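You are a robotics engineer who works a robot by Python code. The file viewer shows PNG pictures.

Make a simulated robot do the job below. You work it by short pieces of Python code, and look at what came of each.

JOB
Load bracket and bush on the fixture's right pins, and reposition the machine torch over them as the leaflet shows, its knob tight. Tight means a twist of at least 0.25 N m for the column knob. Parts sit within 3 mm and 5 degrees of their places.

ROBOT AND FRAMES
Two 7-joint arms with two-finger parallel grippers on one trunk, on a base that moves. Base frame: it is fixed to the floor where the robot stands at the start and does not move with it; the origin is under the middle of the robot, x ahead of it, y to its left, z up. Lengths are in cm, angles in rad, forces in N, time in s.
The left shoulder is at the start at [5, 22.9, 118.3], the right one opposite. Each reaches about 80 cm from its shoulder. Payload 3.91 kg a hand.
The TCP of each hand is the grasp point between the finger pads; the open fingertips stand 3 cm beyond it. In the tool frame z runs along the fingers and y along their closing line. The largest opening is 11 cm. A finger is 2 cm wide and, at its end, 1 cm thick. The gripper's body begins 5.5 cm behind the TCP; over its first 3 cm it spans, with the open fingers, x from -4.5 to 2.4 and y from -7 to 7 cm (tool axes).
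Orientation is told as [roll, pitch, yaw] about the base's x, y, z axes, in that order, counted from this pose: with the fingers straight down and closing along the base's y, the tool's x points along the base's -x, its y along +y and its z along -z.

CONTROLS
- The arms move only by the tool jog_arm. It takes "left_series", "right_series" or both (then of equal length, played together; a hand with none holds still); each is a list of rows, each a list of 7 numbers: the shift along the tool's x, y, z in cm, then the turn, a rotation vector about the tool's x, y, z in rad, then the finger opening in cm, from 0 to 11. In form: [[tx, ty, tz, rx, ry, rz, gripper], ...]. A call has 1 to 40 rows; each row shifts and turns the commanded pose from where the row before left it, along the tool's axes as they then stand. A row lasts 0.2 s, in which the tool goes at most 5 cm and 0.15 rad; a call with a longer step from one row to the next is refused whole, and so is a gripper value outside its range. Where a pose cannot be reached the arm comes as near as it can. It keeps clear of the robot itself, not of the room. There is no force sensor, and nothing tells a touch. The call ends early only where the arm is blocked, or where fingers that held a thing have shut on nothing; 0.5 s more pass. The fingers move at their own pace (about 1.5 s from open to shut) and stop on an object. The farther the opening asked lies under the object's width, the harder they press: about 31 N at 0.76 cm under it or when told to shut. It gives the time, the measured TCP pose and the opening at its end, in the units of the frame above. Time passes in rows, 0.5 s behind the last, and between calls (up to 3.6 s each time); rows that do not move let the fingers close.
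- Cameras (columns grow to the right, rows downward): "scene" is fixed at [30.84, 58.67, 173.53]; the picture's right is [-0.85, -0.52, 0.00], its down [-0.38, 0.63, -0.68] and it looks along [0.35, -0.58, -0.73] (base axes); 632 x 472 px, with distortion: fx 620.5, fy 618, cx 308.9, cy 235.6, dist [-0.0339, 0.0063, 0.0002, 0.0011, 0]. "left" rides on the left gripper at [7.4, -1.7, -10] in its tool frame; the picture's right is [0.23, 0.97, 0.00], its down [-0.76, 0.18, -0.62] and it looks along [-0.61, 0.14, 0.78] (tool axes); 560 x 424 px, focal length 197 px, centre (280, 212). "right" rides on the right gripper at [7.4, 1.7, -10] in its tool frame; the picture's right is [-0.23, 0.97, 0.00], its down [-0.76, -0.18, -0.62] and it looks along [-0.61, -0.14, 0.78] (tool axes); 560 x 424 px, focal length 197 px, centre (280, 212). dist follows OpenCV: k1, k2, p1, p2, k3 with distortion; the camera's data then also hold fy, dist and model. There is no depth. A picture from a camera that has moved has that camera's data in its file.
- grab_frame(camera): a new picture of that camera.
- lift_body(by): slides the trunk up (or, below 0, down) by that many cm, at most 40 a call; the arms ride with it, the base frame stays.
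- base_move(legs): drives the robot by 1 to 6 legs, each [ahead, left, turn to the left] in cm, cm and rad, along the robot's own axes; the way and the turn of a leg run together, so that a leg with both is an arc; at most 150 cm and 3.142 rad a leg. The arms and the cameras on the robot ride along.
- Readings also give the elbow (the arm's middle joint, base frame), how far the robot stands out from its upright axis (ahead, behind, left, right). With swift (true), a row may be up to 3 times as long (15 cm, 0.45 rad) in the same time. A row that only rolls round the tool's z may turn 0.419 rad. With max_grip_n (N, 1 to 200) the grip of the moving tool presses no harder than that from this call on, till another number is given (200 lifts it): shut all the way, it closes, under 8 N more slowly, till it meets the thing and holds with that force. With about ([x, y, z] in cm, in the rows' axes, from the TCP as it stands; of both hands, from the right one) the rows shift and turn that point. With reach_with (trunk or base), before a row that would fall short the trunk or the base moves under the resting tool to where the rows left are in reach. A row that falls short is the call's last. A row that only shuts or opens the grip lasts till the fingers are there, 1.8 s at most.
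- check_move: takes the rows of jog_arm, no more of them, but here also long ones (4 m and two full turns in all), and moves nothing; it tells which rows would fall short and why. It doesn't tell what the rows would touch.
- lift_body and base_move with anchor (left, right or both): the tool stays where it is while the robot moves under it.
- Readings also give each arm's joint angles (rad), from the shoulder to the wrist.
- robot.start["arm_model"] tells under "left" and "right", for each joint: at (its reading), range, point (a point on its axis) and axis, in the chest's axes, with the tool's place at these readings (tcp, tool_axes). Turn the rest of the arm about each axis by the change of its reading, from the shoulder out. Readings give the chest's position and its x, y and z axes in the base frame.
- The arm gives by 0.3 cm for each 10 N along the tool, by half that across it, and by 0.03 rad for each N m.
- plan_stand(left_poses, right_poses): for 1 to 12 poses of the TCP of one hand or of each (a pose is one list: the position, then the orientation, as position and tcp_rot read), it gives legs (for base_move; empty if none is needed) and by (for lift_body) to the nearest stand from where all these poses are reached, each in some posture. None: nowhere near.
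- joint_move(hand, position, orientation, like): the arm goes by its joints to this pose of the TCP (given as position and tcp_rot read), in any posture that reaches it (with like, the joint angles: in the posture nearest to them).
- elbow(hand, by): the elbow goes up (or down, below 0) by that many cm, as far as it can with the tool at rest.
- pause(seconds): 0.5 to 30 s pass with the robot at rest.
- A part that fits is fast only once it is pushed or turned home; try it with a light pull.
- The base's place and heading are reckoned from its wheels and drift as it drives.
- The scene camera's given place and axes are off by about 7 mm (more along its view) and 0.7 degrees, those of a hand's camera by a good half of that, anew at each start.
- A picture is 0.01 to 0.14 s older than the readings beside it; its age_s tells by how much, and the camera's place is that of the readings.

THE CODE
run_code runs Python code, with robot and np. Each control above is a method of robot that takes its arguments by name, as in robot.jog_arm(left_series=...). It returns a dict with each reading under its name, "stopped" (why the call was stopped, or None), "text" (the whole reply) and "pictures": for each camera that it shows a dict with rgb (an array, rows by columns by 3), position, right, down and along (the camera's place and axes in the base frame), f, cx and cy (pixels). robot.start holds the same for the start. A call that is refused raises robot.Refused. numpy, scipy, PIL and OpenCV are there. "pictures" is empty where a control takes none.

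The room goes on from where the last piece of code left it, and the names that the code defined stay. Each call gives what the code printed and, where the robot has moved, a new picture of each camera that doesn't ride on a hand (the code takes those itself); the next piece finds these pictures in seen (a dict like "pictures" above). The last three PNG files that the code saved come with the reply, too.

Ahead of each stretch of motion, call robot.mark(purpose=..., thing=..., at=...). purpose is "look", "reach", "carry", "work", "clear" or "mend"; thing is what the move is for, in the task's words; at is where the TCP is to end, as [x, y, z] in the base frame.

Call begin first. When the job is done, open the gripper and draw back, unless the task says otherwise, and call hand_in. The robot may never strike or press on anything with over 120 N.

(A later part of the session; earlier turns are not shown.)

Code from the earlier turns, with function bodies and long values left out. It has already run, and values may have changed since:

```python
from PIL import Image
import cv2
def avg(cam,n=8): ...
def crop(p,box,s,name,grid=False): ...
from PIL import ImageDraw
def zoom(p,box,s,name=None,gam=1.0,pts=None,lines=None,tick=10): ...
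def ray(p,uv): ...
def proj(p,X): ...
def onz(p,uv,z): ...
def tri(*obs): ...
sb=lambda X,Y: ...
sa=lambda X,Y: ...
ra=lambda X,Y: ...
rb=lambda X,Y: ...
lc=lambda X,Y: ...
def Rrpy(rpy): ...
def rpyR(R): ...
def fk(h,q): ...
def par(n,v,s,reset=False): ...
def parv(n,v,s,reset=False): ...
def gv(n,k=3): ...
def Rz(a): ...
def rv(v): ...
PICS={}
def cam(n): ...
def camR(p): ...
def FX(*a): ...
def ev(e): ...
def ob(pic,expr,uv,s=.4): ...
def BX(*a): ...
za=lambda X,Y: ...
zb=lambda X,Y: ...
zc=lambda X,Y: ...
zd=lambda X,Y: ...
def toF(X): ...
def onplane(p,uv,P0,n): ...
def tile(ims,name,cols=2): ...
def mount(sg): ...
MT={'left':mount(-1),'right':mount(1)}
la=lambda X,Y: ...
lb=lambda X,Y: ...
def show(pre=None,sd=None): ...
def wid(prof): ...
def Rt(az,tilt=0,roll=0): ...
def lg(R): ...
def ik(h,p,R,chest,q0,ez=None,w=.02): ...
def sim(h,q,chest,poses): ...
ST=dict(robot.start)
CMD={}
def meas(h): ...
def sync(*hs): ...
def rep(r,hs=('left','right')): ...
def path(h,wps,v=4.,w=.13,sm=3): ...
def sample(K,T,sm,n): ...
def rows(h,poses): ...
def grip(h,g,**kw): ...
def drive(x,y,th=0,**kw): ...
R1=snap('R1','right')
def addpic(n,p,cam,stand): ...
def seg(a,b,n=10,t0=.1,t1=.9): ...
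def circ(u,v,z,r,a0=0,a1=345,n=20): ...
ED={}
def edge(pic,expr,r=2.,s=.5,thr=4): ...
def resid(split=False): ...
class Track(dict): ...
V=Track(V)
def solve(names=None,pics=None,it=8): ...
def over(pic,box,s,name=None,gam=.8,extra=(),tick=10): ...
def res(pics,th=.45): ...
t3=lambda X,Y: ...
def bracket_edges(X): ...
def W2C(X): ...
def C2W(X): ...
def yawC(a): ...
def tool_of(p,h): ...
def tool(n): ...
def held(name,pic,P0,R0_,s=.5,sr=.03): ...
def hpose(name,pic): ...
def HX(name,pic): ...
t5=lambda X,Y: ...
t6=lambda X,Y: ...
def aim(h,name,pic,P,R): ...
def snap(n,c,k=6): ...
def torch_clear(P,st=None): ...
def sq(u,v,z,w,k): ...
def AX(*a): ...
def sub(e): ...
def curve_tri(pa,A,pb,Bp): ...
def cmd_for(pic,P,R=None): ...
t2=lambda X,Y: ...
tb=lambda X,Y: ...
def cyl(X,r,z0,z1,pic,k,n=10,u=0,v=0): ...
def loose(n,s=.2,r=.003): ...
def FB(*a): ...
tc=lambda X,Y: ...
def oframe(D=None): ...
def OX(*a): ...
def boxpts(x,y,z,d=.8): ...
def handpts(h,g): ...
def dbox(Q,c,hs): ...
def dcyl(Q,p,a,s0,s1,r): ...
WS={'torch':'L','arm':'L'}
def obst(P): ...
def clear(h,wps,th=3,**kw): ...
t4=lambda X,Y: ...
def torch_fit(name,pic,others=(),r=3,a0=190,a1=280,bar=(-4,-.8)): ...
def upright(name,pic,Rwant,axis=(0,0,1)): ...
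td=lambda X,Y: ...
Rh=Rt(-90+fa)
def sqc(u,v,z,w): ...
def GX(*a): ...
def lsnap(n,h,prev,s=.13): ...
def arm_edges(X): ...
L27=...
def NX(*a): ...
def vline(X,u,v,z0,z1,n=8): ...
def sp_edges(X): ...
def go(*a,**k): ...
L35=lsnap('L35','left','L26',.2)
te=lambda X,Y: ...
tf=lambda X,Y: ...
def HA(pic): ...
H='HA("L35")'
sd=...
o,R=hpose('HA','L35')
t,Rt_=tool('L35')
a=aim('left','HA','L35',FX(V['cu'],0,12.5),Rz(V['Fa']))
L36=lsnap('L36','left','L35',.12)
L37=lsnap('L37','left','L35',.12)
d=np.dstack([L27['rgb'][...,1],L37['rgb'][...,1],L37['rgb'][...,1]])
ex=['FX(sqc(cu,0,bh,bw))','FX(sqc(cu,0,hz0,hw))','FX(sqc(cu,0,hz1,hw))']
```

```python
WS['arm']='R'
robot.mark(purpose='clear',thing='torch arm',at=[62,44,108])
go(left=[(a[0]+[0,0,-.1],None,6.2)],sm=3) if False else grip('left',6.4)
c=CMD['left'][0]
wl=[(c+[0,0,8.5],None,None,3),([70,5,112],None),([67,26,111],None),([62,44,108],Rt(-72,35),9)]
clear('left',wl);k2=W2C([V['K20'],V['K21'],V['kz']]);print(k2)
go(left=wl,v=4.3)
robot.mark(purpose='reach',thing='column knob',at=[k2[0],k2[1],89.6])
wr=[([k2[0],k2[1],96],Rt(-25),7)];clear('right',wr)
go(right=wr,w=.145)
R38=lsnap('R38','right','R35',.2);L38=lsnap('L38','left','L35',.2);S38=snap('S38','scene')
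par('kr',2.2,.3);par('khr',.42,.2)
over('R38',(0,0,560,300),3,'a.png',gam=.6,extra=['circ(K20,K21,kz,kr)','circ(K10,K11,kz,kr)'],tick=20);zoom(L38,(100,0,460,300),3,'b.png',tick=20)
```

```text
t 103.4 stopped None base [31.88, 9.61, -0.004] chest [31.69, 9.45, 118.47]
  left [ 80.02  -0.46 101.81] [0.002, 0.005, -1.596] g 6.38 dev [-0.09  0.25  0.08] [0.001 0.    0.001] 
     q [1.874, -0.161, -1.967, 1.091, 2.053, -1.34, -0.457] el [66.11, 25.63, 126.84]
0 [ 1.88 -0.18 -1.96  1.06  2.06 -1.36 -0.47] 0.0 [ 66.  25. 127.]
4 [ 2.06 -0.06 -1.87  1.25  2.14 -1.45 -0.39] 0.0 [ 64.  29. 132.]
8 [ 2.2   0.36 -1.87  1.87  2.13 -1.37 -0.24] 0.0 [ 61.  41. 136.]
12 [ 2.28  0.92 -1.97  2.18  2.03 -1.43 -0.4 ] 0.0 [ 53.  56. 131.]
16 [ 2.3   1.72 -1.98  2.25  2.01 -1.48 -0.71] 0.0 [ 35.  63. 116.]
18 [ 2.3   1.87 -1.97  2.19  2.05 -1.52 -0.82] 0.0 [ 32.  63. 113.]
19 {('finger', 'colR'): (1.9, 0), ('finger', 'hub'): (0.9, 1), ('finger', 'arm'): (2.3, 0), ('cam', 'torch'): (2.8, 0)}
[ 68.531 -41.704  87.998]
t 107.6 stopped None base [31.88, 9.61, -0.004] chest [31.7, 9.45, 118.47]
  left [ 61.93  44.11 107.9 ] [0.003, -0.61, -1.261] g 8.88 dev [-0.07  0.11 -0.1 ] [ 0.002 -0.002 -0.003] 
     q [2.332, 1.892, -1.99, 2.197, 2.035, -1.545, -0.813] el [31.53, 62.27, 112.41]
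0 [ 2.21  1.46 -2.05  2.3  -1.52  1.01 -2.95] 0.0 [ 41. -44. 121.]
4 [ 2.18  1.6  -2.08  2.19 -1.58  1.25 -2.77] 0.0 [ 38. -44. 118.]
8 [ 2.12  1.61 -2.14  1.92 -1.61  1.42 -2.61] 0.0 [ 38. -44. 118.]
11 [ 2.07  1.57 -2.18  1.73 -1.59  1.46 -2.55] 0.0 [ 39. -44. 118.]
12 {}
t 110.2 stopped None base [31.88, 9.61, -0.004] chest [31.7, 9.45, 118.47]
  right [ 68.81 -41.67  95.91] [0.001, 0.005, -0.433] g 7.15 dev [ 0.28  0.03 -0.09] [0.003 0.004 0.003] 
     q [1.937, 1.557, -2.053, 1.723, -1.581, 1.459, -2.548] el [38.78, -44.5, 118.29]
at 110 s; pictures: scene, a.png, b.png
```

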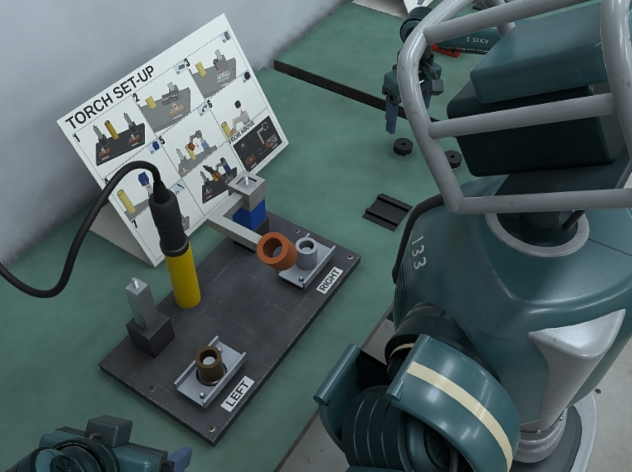

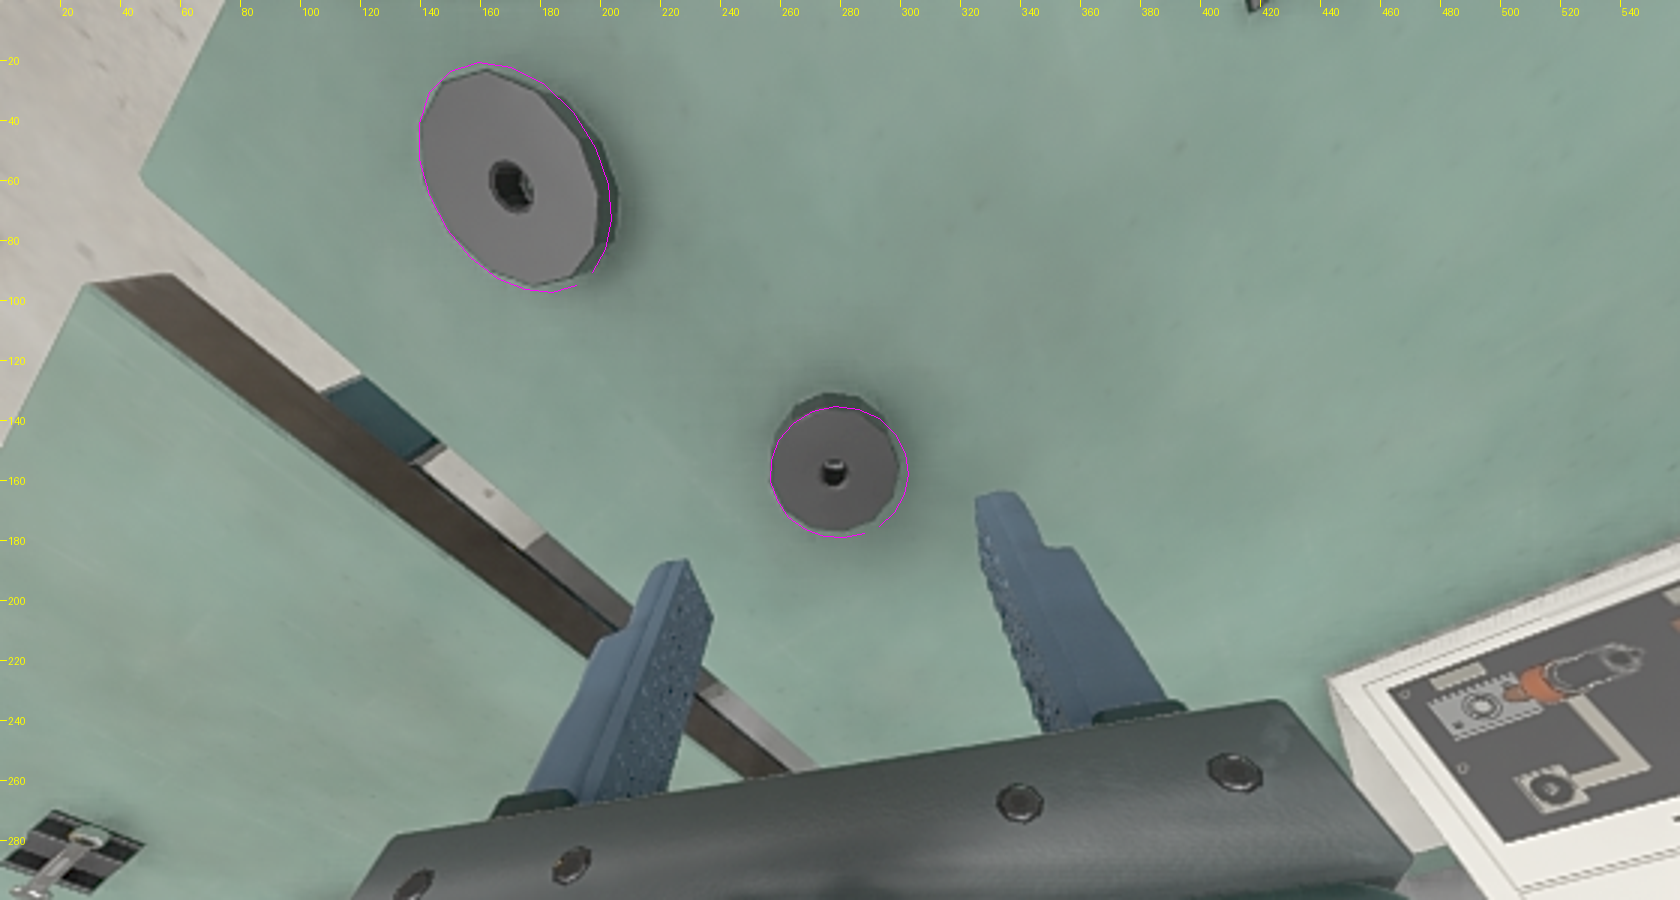

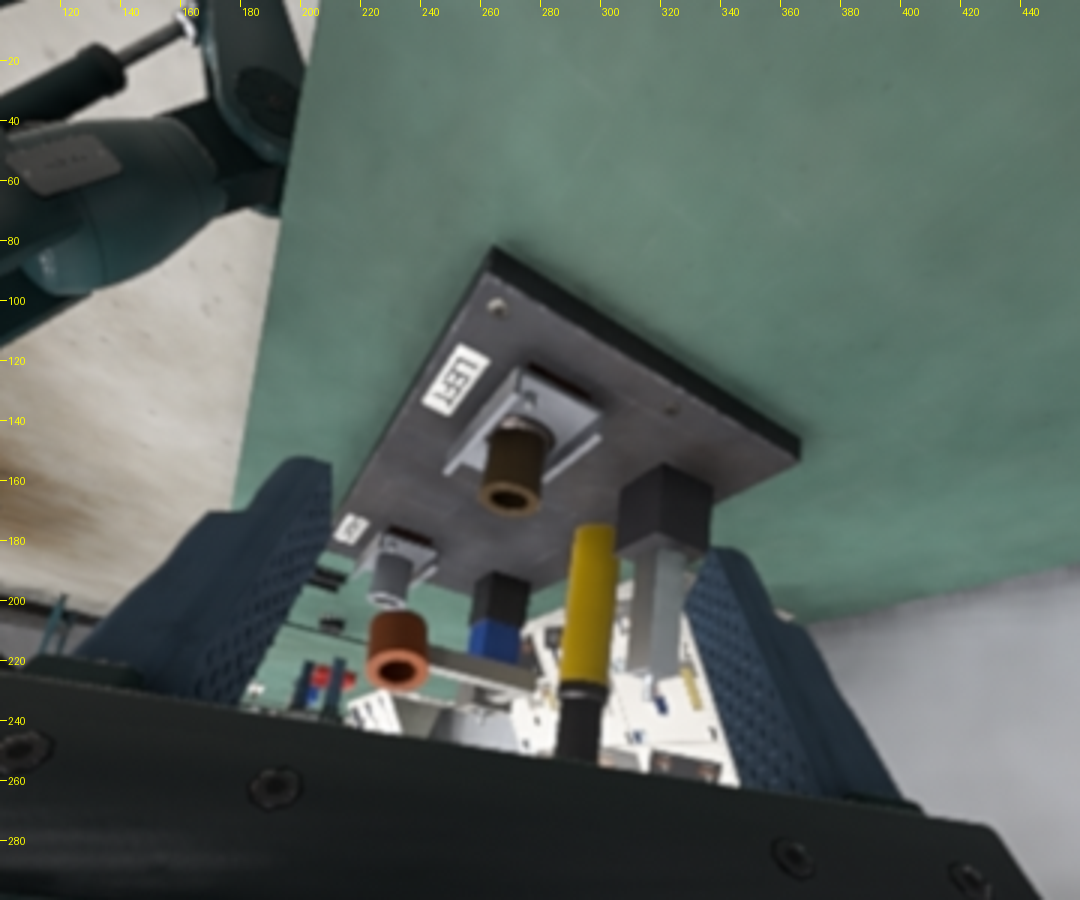

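```python
ob('R38','[K20,K21,kz]',t3(834.5,472),.5);ob('R38','[K10,K11,kz]',t3(511,186),.7)
solve(['K','kz','R38'])
c38=cam('R38')
for K,vs in(('K2',[(899,465),(895,497),(875,520),(843,531),(810,528),(783,510),(770,480)]),('K1',[(486,69),(540,90),(580,140),(598,196),(595,246),(572,277),(535,286),(441,83)])):
    P_=np.array([onz(c38,t3(*v),V['kz'])[:2]-gv(K,2) for v in vs]);an=np.arctan2(P_[:,1],P_[:,0]);ka=np.angle(np.exp(12j*an).sum())/12;print(np.degrees(an)%30,np.linalg.norm(P_,axis=1),np.degrees(ka));par(K+'a',ka,.1,True)
def gon(u,v,z,r,a0,k0=0,k1=12):
    P=[np.array([u+r*np.cos(a0+k*np.pi/6),v+r*np.sin(a0+k*np.pi/6),z]) for k in range(k0,k1+1)]
    return np.concatenate([seg(P[i],P[i+1],3,.25,.75) for i in range(len(P)-1)])
par('kb',1.5,.4);par('khr1',.42,.2)
for k in range(3):
    for p in['R38','R6','S0']:
        for K in['K1','K2']: edge(p,f'gon({K}0,{K}1,kz,kr,{K}a)',1.5 if p!='S0' else 1,.6)
    edge('R38','gon(K20,K21,kz-kb,kr,K2a,4,7)',2);edge('R38','circ(K20,K21,kz,khr)',1.2);edge('R38','circ(K10,K11,kz,khr1)',1.2);edge('S0','gon(K20,K21,kz-kb,kr,K2a,2,6)',1.5)
    sd=solve(['K','k','R38'])
show(['K','k','R38'],sd);print(V['F2']-V['T']);res(['R38'])
tile([over('R38',(250,120,310,190),10,gam=.6),over('R38',(130,15,215,105),8,gam=.6),over('R6',(140,125,190,170),14,gam=.6),zoom(R1,(320,225,360,255),18,gam=.6)],'a.png')
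```

```text
[29.107 29.159  1.197 29.856 29.127 29.431 29.16 ] [2.055 2.15  2.153 2.106 2.144 2.157 2.089] -0.4274070353980567
[18.181 16.502 16.396 16.629 16.612 18.305 19.502 19.589] [2.047 2.098 2.068 2.051 2.099 2.119 2.111 2.042] -12.290956129275852
K10=58.082(0.024)  K11=-43.211(0.032)  K20=68.638(0.036)  K21=-41.509(0.034)  kz=87.999(0.039)  R38_t0=0.122(0.061)  R38_t1=0.026(0.058)  R38_t2=-0.006(0.048)  R38_r0=-0.000(0.003)  R38_r1=-0.000(0.003)  R38_r2=0.000(0.002)  kr=2.113(0.008)  khr=0.397(0.013)  K2a=-0.024(0.059)  K1a=-0.408(0.040)  kb=1.561(0.042)  khr1=0.510(0.007)
85.9249722292886
at 110 s; pictures: a.png
```

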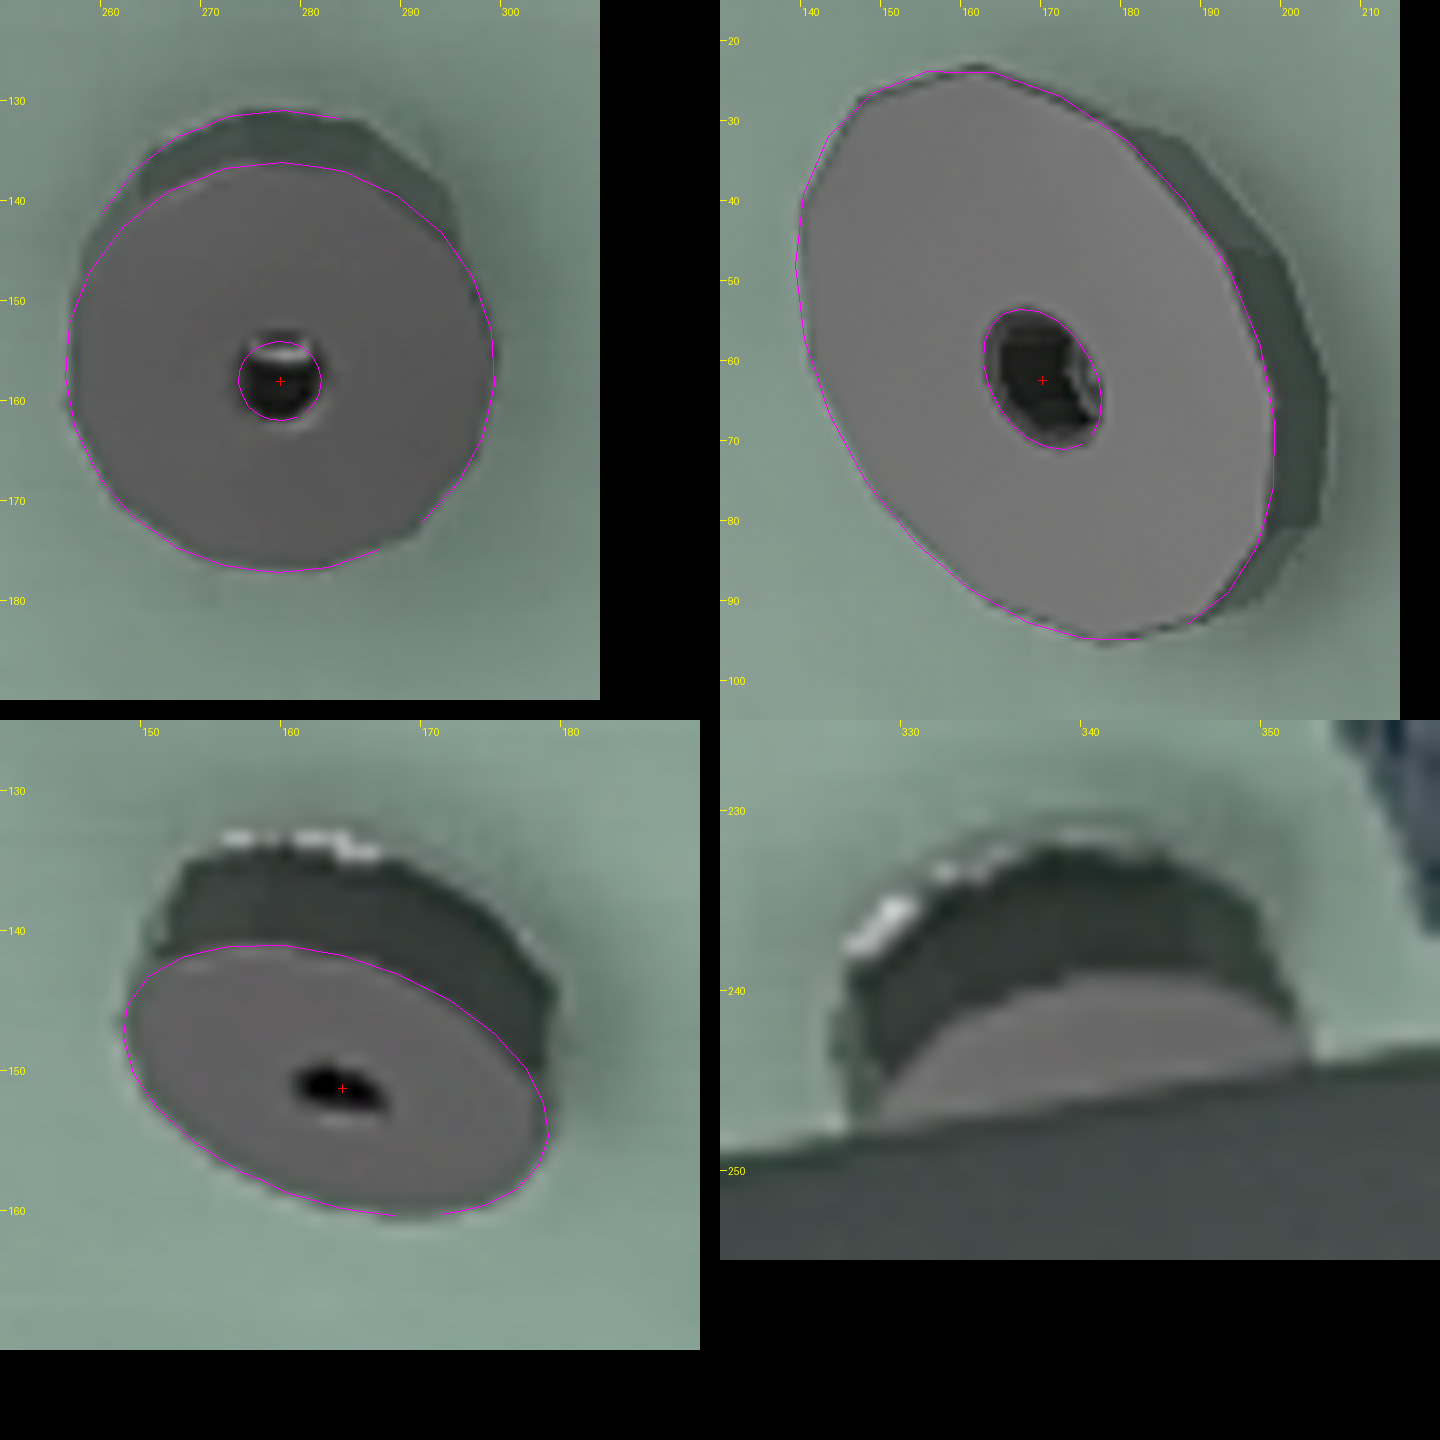

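```python
def topview(pic,c,z,half=1.0,n=300):
    g=np.linspace(-half,half,n);X,Y=np.meshgrid(g,g);uv=proj(cam(pic),np.c_[c[0]+X.ravel(),c[1]+Y.ravel(),np.full(n*n,z)])-.5
    o=cv2.remap(PICS[pic]['p']['rgb'],uv[:,0].reshape(n,n).astype('f'),uv[:,1].reshape(n,n).astype('f'),cv2.INTER_CUBIC)
    im=Image.fromarray(np.clip(o.astype(float)*160/np.median(o),0,255).astype(np.uint8));d=ImageDraw.Draw(im)
    for r in(.4,.5): k=r/half*n/2;d.ellipse([n/2-k,n/2-k,n/2+k,n/2+k],outline=(255,0,0))
    return im
tile([topview(p,gv(K,2),V['kz']) for K in('K1','K2') for p in('R38','R6','S0','L0')],'a.png',4)
```

```text
at 110 s; pictures: a.png
```

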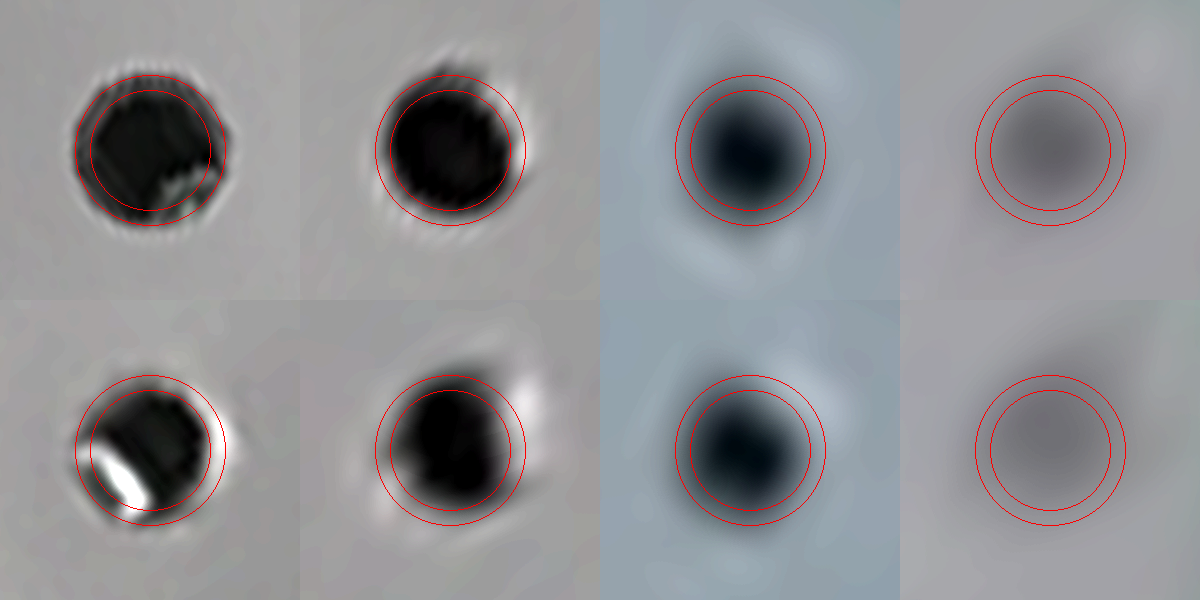

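```python
Rk=Rt(-15.7)
a=cmd_for('R38',np.array([V['K20'],V['K21'],V['kz']+1.45]),Rk);print(a[0],rpyR(a[1]))
go(right=[(a[0]+[0,0,2.5],a[1],6.2),(a[0],a[1],5.6)],v=2)
R39=lsnap('R39','right','R38',.15)
for k in range(2):
    edge('R39','gon(K20,K21,kz,kr,K2a)',3.5 if k==0 else 1.5);edge('R39','gon(K10,K11,kz,kr,K1a)',4 if k==0 else 2);solve(['R39'],['R39'])
t,R=tool('R39');off=(np.array([V['K20'],V['K21'],V['kz']])-t)@R;print(off,lg(R@Rk.T));res(['R39'])
if np.linalg.norm(off[:2])<.25:
    grip('right',3.2,max_grip_n=15)
    R40=lsnap('R40','right','R39',.08)
    tile([over('R39',(200,120,360,260),5,gam=.6),over('R40',(200,120,360,260),5,gam=.6,extra=['gon(K20,K21,kz,kr,K2a)'])],'a.png')
else: over('R39',(200,120,360,260),5,'a.png',gam=.6)
```

```text
[ 68.334 -41.605  89.442] [ 0.    -0.002 -0.281]
t 111.7 stopped None base [31.88, 9.61, -0.004] chest [31.7, 9.45, 118.47]
  right [ 68.38 -41.66  89.37] [-0.002, -0.004, -0.281] g 5.66 dev [ 0.05 -0.06 -0.07] [-0.002 -0.001  0.   ] 
     q [1.794, 1.515, -2.124, 1.689, -1.602, 1.239, -2.688] el [40.22, -44.01, 118.14]
[ 0.032 -0.008  1.476] [-0.008  0.    -0.005]
R39 gon(K20,K21,kz,kr,K2a) 33 0.07 0.46
R39 gon(K10,K11,kz,kr,K1a) 23 0.24 0.55
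t 113.4 stopped None base [31.88, 9.61, -0.004] chest [31.7, 9.45, 118.47]
  right [ 68.38 -41.66  89.37] [-0.002, -0.004, -0.281] g 3.98 dev [ 0.05 -0.06 -0.07] [-0.002 -0.001  0.   ] 
     q [1.794, 1.515, -2.124, 1.689, -1.602, 1.239, -2.688] el [40.22, -44.01, 118.14]
at 113 s; pictures: scene, a.png
```

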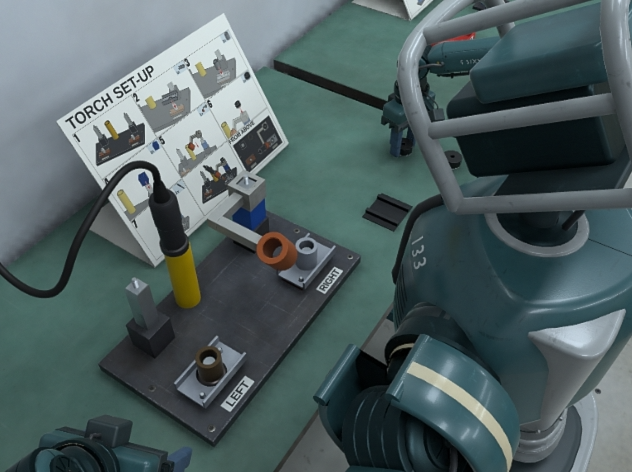

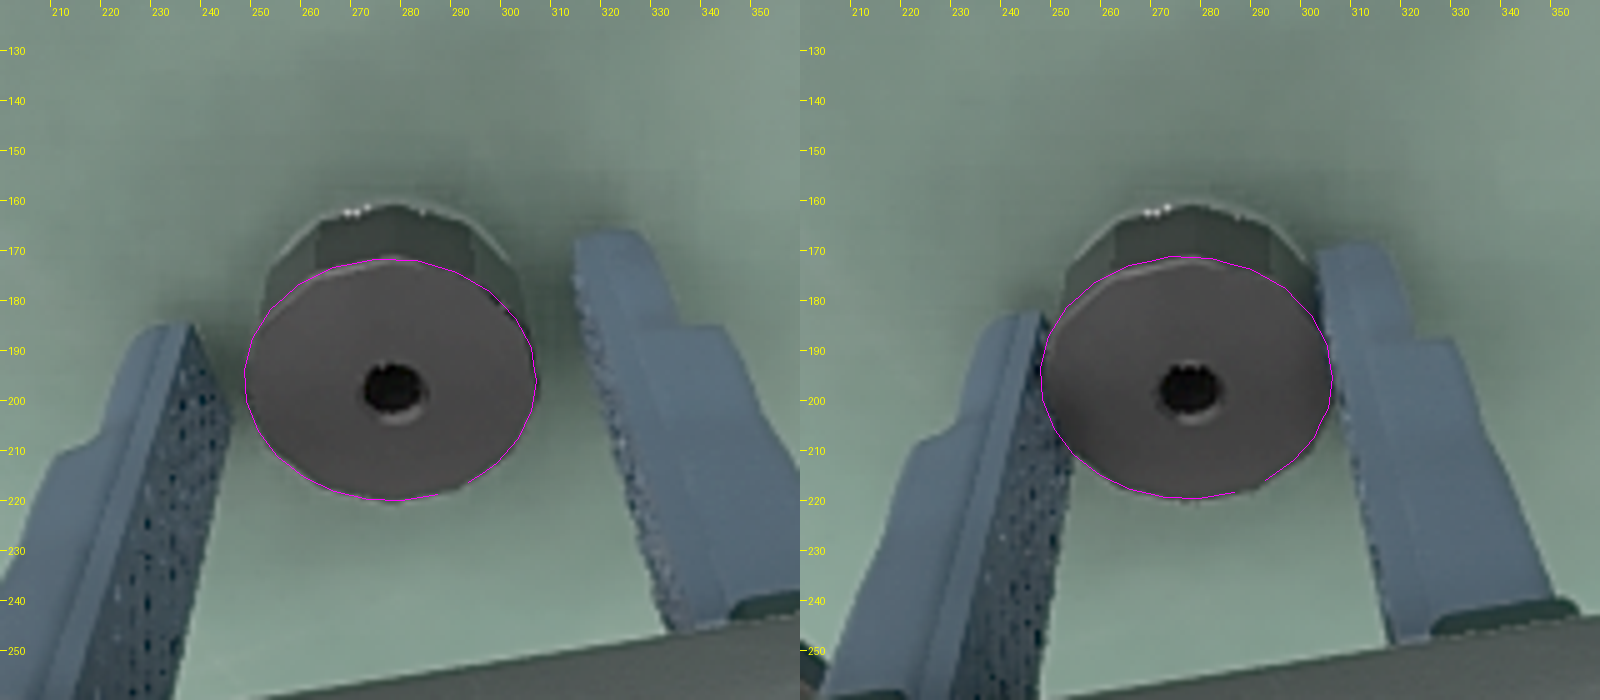

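```python
held('HK','R39',np.array([V['K20'],V['K21'],V['kz']]),np.eye(3),.06,.006)
Rk2=Rt(42);st=W2C(FX(V['cu'],0,V['sh']))
robot.mark(purpose='carry',thing='column knob',at=list(map(float,st+[0,0,2.3])))
c=CMD['right'][0]
wr=[(c+[0,0,6],None),([st[0]-2,st[1]-8,111],Rt(33)),(st+[0,0,7],Rk2),(st+[0,0,4.7],Rk2,None,1.5)]
clear('right',wr);go(right=wr,v=4.2)
R41=lsnap('R41','right','R32',.2);L41=lsnap('L41','left','L35',.2);S41=snap('S41','scene')
H='HX("HK","R41")';ex=[H+'(gon(0,0,0,kr,K2a))',H+'(gon(0,0,-kb,kr,K2a))','FX(sqc(cu,0,hz1,hw))','FX(circ(0,0,Q2+uh,uo))','FX(sqc(cu,0,0,bw))']
over('R41',(60,0,500,280),3,'a.png',extra=ex,tick=20);over('S41',(200,120,290,210),9,'b.png',extra=ex)
```

```text
0 [ 1.81  1.54 -2.11  1.7  -1.6   1.28 -2.69] 0.0 [ 40. -44. 118.]
4 [ 1.94  1.44 -1.98  1.86 -1.54  1.52 -2.66] 0.0 [ 43. -44. 120.]
8 [ 1.99  1.08 -1.89  1.88 -1.37  1.57 -2.66] 0.0 [ 52. -40. 125.]
12 [ 1.98  0.65 -1.77  1.66 -1.24  1.6  -2.79] 0.0 [ 61. -31. 129.]
16 [ 1.92  0.5  -1.77  1.58 -1.26  1.54 -2.83] 0.0 [ 63. -27. 128.]
17 {('finger', 'plate'): (1.5, 0), ('finger', 'colR'): (2.0, 16)}
t 117.1 stopped None base [31.88, 9.61, -0.004] chest [31.71, 9.5, 118.31]
  right [ 79.94  -1.67 108.53] [0.002, 0.001, 0.735] g 3.98 dev [-0.13  0.07  0.02] [0.001 0.002 0.002] 
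     q [1.948, 0.492, -1.805, 1.578, -1.241, 1.524, -2.843] el [62.95, -26.69, 128.22]
at 117 s; pictures: scene, a.png, b.png
```

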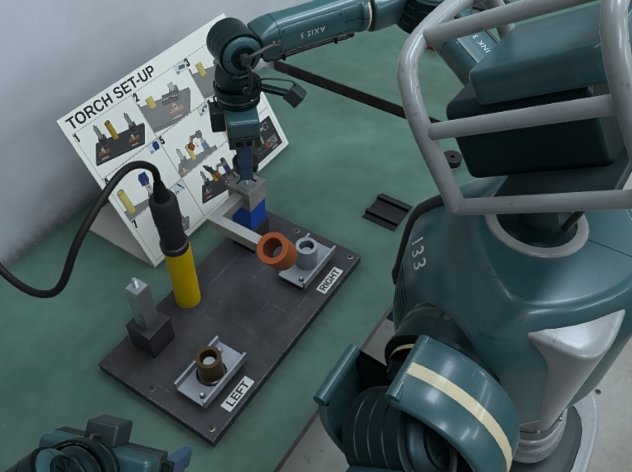

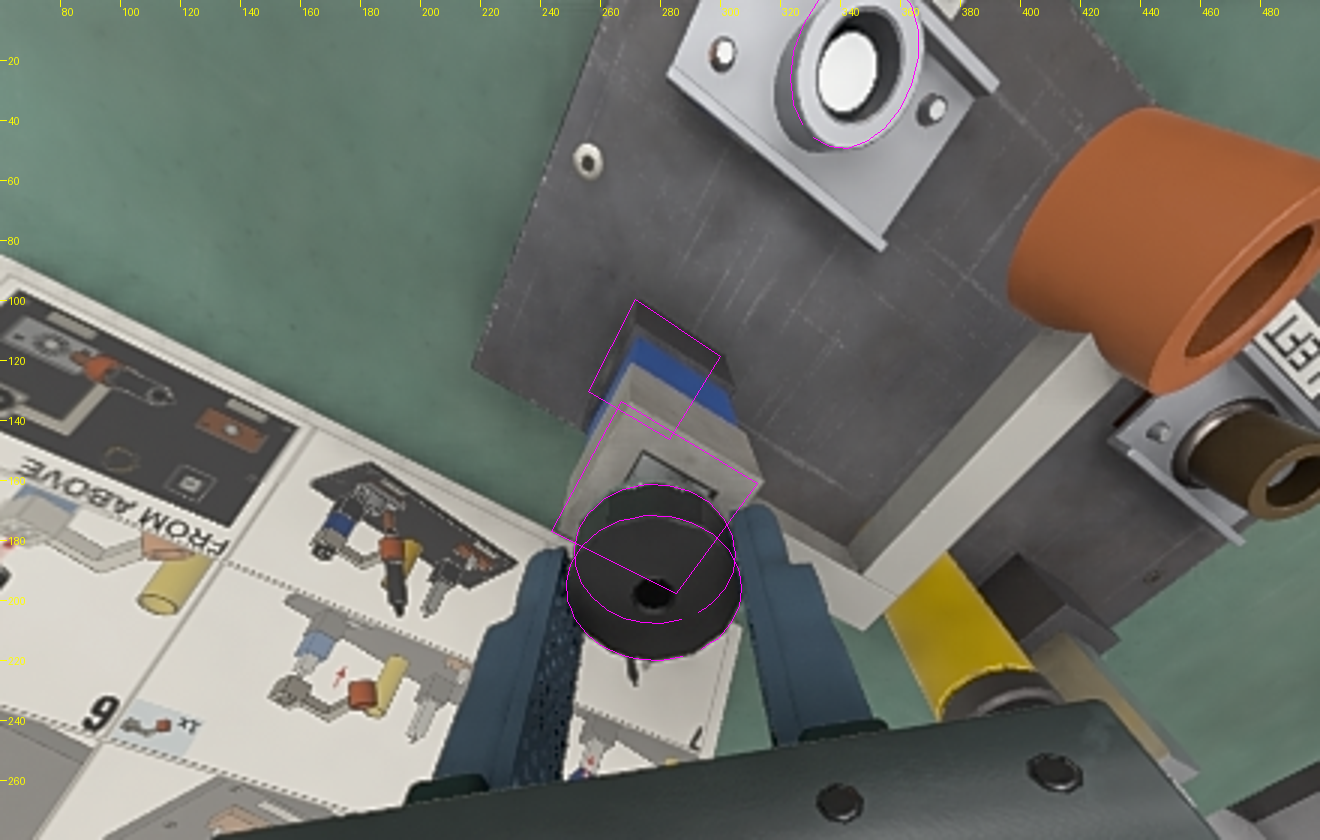

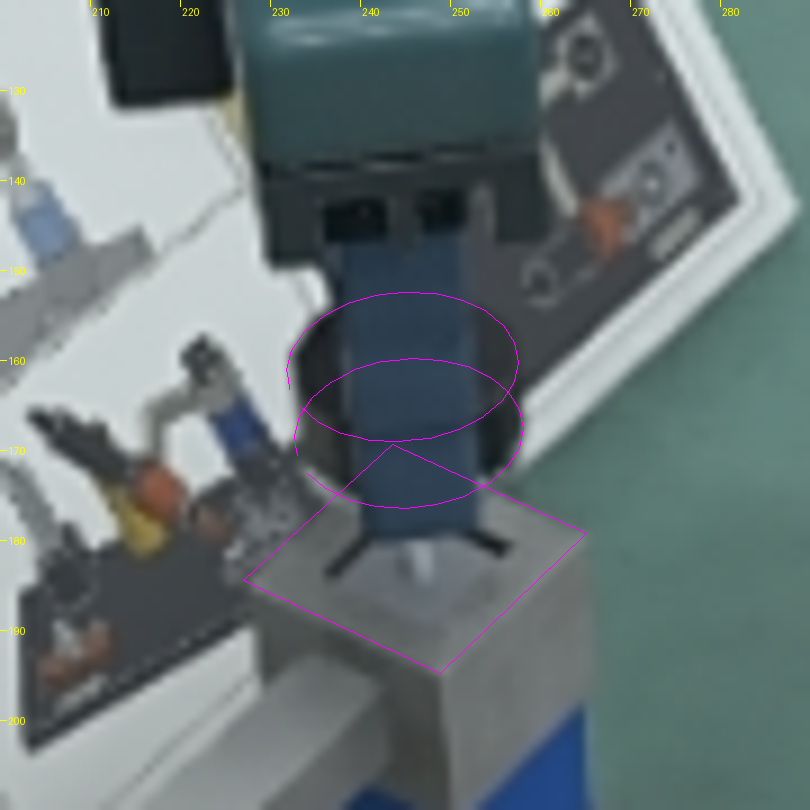

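```python
parv('J',[0,0,0],[.04,.04,.05]);parv('Jr',[0,0,0],.015)
def JX(*a): return FX(np.array([V['cu'],0,12.5])+gv('J')+(np.array(a,float).reshape(-1,3).squeeze()-[0,0,12.5])@rv(gv('Jr')).T)
tg_=lambda X,Y:(60+X/3,Y/3)
for e,uv in [('FX(pbu,pbv,sph)',(724,52)),('FX(pau,pav,sph)',(937,109)),('FX(scu,v0+si,0.1)',(588,161)),('FX(u1,v0,0)',(471,367))]: ob('R41',e,tg_(*uv),.5)
solve(['R41'])
for k in range(3):
    for e in ['FX(circ(0,0,pinh,prt))','FX(seg([1,v0,0],[u1,v0,0]))','FB(seg([bru,-brv,brh],[bru,brv,brh]))','JX(sq(0,0,hz0,hw,0))','JX(sq(0,0,hz0,hw,3))','JX(sq(0,0,hz1,hw,0))',vline('JX','-hw','hw','hz0','hz1'),vline('JX','hw','-hw','hz0','hz1'),H+'(gon(0,0,0,kr,K2a,-3,2))',H+'(circ(0,0,0,.43,n=10,a1=324))']: edge('R41',e,1.5,.4)
    for i in range(4): edge('S38',f'JX(sq(0,0,hz1,hw,{i}))',1.,.4)
    edge('S38','JX(sq(0,0,hz0,hw,0))',1,.4);edge('S38',vline('JX','-hw','-hw','hz0','hz1'),1,.4)
    for sg in(1,-1): edge('S41',f'cyl({H},2.07,-1.4,-.1,"S41",{sg},5)',1.2,.35)
    sd=solve(['R41','HK','J'])
show(['R41','HK','J'],sd);res(['R41','S41','S38'])
o,R=hpose('HK','R41');print(toF(o-2.05*R[:,2])-[V['cu'],0,V['sh']],R[:,2]);t,Rt_=tool('R41');print(Rt_[:,2])
tile([over('R41',(230,110,330,230),8,extra=['FX(sqc(cu,0,ph,pw-.08))']),over('S38',(215,160,285,230),12,extra=['FX(circ(cu,0,sh,rst))','FX(circ(cu,0,ph,rst))'])],'a.png')
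```

```text
HK_t0=0.082(0.024)  HK_t1=-0.014(0.011)  HK_t2=1.442(0.031)  HK_r0=-0.001(0.006)  HK_r1=-0.001(0.005)  HK_r2=-0.000(0.006)  R41_t0=-0.024(0.045)  R41_t1=-0.001(0.050)  R41_t2=0.033(0.038)  R41_r0=-0.001(0.002)  R41_r1=0.001(0.002)  R41_r2=-0.002(0.002)  J0=-0.036(0.018)  J1=-0.015(0.019)  J2=-0.054(0.027)  Jr0=-0.018(0.006)  Jr1=-0.006(0.004)  Jr2=0.004(0.005)
[-0.096 -0.138  1.345] [ 0.005 -0.005  1.   ]
[-0. -0. -1.]
at 117 s; pictures: a.png
```

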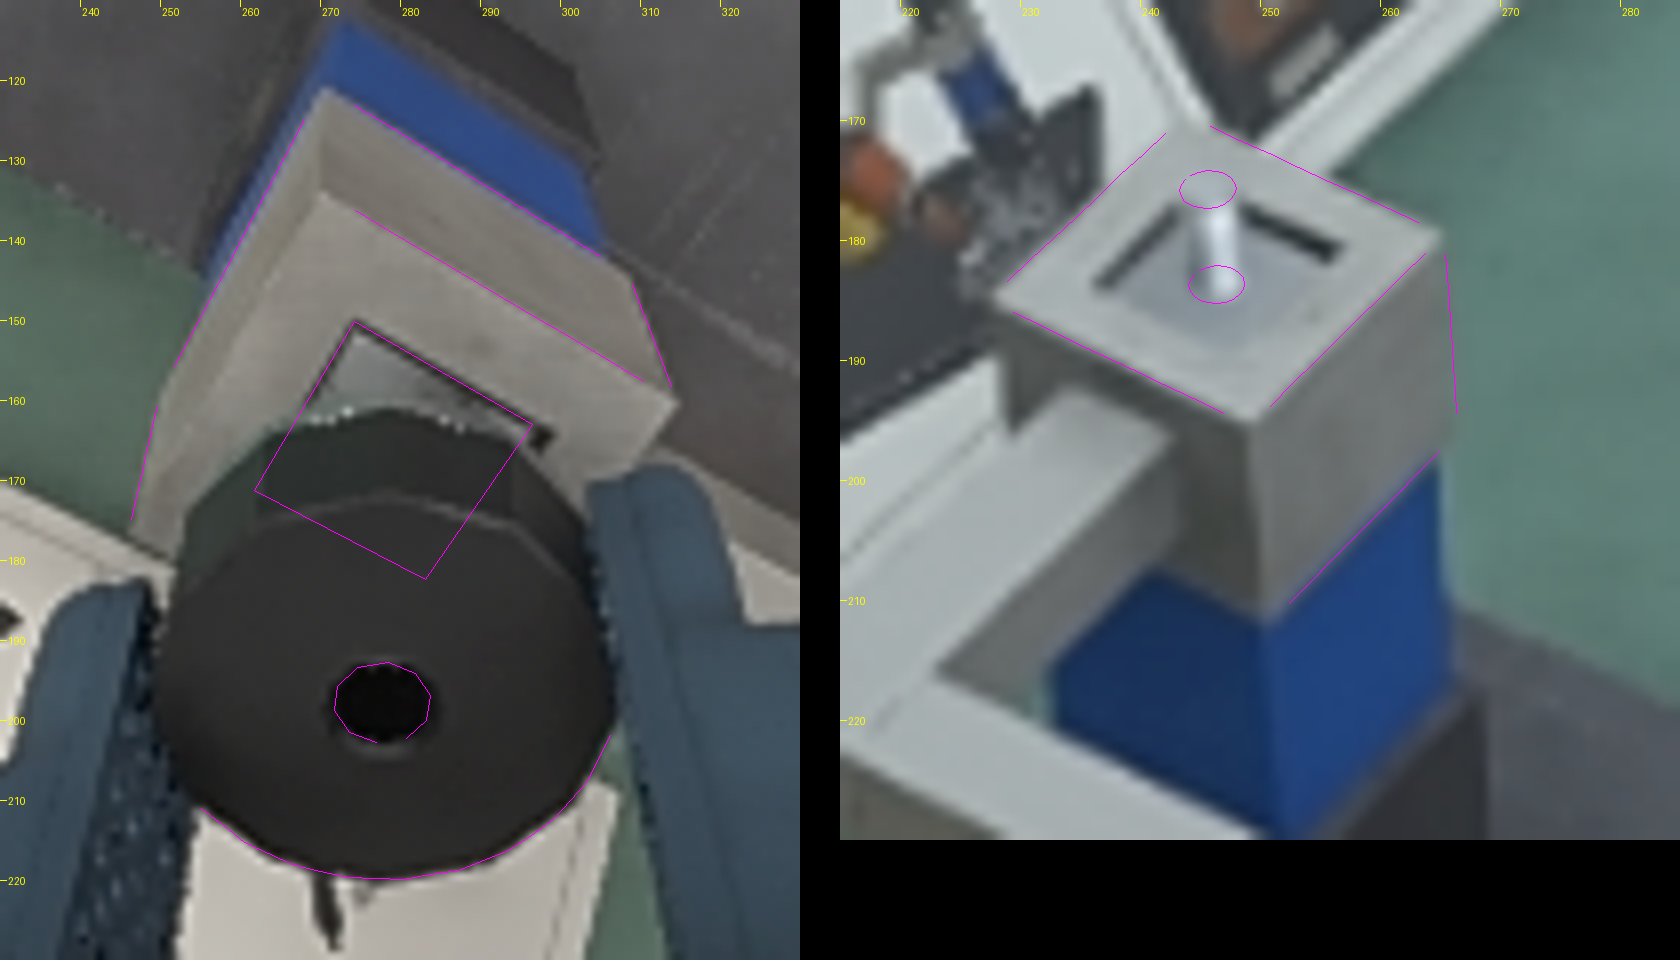

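```python
FEDG=['FX(seg([u0,v0,0],[u1,v0,0],14))','FX(seg([u1,v0,0],[u1,v1,0],20))','FX(seg([u0,v0,0],[u0,v1,0],14))','FX(circ(0,0,Q2+uh,uo))','FB(seg([bru,-brv,brh],[bru,brv,brh]))','FB(seg([-bru,-brv,brh],[-bru,brv,brh]))']+[f'JX(sq(0,0,{z},hw,{i}))' for i in range(4) for z in('hz0','hz1')]+[f'FX(sq(cu,0,0,bw,{i}))' for i in range(4)]+[vline('JX',a_,b_,'hz0','hz1',5) for a_ in('hw','-hw') for b_ in('hw','-hw')]+['JX(seg([barw,3,barz],[barw,9,barz]))','JX(seg([-barw,3,barz],[-barw,7.5,barz]))','JX(seg([-9,barv+barw,barz],[0,barv+barw,barz]))','JX(seg([-9,barv-barw,barz],[-1,barv-barw,barz]))']
def handmask(h,g,extra=None):
    c=cam('TR' if h=='right' else 'TL');m=np.zeros((424,560),np.uint8)
    for P in[boxpts((-1.1,1.1),(g/2-.1,g/2+1.7),(-5.5,3.1),9),boxpts((-1.1,1.1),(-g/2-1.7,-g/2+.1),(-5.5,3.1),9),boxpts((0,2.3),(-7,7),(-11,-5.4),9)]+([extra] if extra is not None else []):
        cv2.fillConvexPoly(m,cv2.convexHull(proj(c,P).astype(np.int32)),1)
    return cv2.dilate(m,np.ones((5,5),np.uint8))
def localize(pic,edges=None,extra=None,r0=3.5):
    h=PICS[pic]['cam'];m=handmask(h,ST[h+'_grip_width'],extra);c=cam(pic);vis={}
    for e in edges or FEDG:
        X=ev(e);uv=proj(c,X);ok=((X-c['position'])@c['along']>2)&(uv[:,0]>3)&(uv[:,0]<556)&(uv[:,1]>3)&(uv[:,1]<420)
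        for i in np.where(ok)[0]:
            d=c['position']-X[i];L=np.linalg.norm(d)
            ok[i]=m[int(uv[i,1]),int(uv[i,0])]==0 and min(x.min() for x in obst(X[i]+np.outer(np.arange(.7,L,.3),d/L)).values())>0
        if ok.sum()>=2: vis[e]=ok
    for r in(r0,2,1.3):
        for e,ok in vis.items():
            edge(pic,e,r)
            if (pic,e) in ED:
                idx,n,M,s=ED.pop((pic,e));k=ok[idx]
                if k.any(): ED[(pic,e)]=(idx[k],n[k],M[k],s)
        sd=solve([pic+'_'],[pic])
    rr=np.concatenate([((proj(cam(p),ev(e))[x[0]]-x[2])*x[1]).sum(1) for (p,e),x in ED.items() if p==pic])
    print(pic,'n',len(rr),'mad',np.median(np.abs(rr)).round(2),'sd',np.array(list(sd.values())).round(3))
KN=np.r_[circ(0,0,1.4,2.2),circ(0,0,3.5,2.2)]
def knobstate(n,prev,name='a.png'):
    lsnap(n,'right',prev,.15);localize(n,extra=KN);t,R=tool(n);c,Rc=CMD['right']
    parv('k'+n,[0,0,1.45],.3,True);expr=f'TK("{n}")'
    e=PICS[n];q=dict(e['p']);q.update(position=MT['right'][0],R=MT['right'][1]);addpic('T'+n,q,'right','st0');parv('T'+n+'_t',[0,0,0],1e-4);parv('T'+n+'_r',[0,0,0],1e-6)
    for r in(3,1.5):
        edge('T'+n,f'circ(*gv("k{n}"),.43,n=12,a1=330)',r);edge('T'+n,f'circ(*gv("k{n}"),2.06,115,245,n=12)',r);edge('T'+n,f'circ(*(gv("k{n}")+[0,0,kb]),2.06,-60,60,n=12)',r);solve(['k'+n],['T'+n])
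    k=gv('k'+n);print('knob in hand',k,'knob bottom',toF(t+R@(k+[0,0,2.05]))-[V['cu'],0,0],'tcp-cmd',t-C2W(c),'rot-cmd',lg(R@(Rz(V['st5_2'])@Rc).T))
    return over(n,(140,60,420,260),4,name,gam=.7,tick=20,extra=[f'tool("{n}")[0]+circ(*gv("k{n}"),.43)@tool("{n}")[1].T'])
print('free: tcp-cmd',t-C2W(CMD['right'][0]),lg(Rt_@(Rz(V['st5_2'])@CMD['right'][1]).T))
a=aim('right','HK','R41',FX(V['cu'],0,V['sh']+2.05),R);KA=a;print(a[0])
go(right=[(a[0]+[0,0,.5],None),(a[0]+[0,0,-.45],None)],v=.6)
knobstate('R42','R41');
```

```text
free: tcp-cmd [-0.038 -0.079  0.137] [-0.     0.     0.004]
[ 80.164  -1.592 107.169]
t 118.6 stopped None base [31.89, 9.61, -0.004] chest [31.73, 9.49, 118.31]
  right [ 80.15  -1.74 106.76] [0.002, 0.003, 0.735] g 3.98 dev [-0.01 -0.15  0.04] [-0.001  0.004  0.002] 
     q [1.916, 0.49, -1.817, 1.587, -1.269, 1.494, -2.834] el [63.53, -26.59, 127.8]
R42 n 101 mad 0.27 sd [0.029 0.025 0.019 0.001 0.001 0.001]
knob in hand [ 0.002 -0.022  1.536] knob bottom [ 0.109  0.053 15.152] tcp-cmd [ 0.017 -0.071 -0.054] rot-cmd [-0.002  0.003  0.007]
at 119 s; pictures: scene, a.png
```

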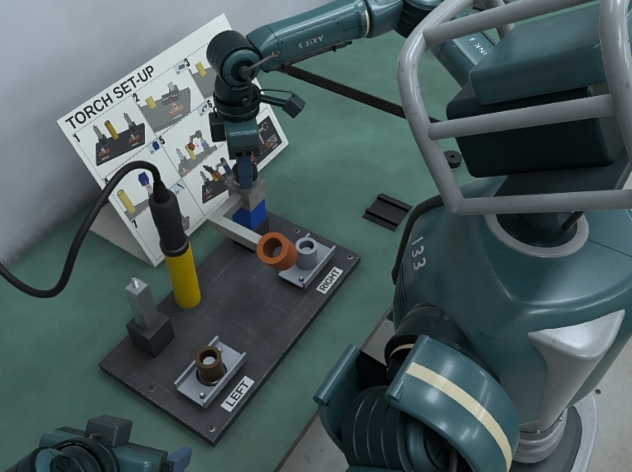

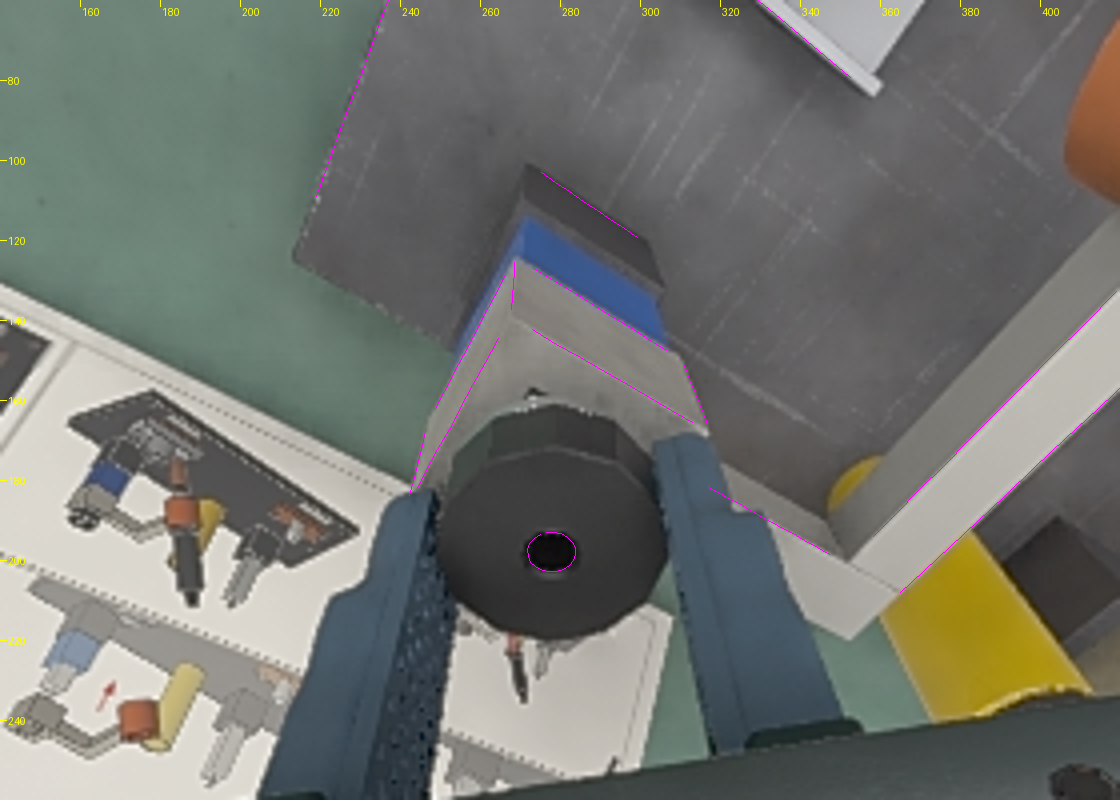

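```python
robot.mark(purpose='work',thing='column knob',at=list(map(float,KA[0]+[0,0,-1.3])))
c,Rc=CMD['right']
go(right=[(c+[-.06,-.03,-.45],Rz(-.45)@Rc)],w=.14)
knobstate('R43','R42');
```

```text
t 120.0 stopped None base [31.88, 9.61, -0.006] chest [31.74, 9.44, 118.59]
  right [ 80.06  -1.68 106.45] [-0.002, 0.0, 0.285] g 3.98 dev [-0.04 -0.06  0.18] [-0.002 -0.001  0.002] 
     q [1.936, 0.485, -1.857, 1.588, -1.248, 1.464, -2.391] el [63.28, -26.38, 128.07]
R43 n 94 mad 0.26 sd [0.03  0.032 0.016 0.001 0.002 0.001]
knob in hand [ 0.001 -0.029  1.562] knob bottom [ 0.072 -0.017 14.85 ] tcp-cmd [ 0.048 -0.089  0.12 ] rot-cmd [-0.005  0.004  0.004]
at 120 s; pictures: scene, a.png
```

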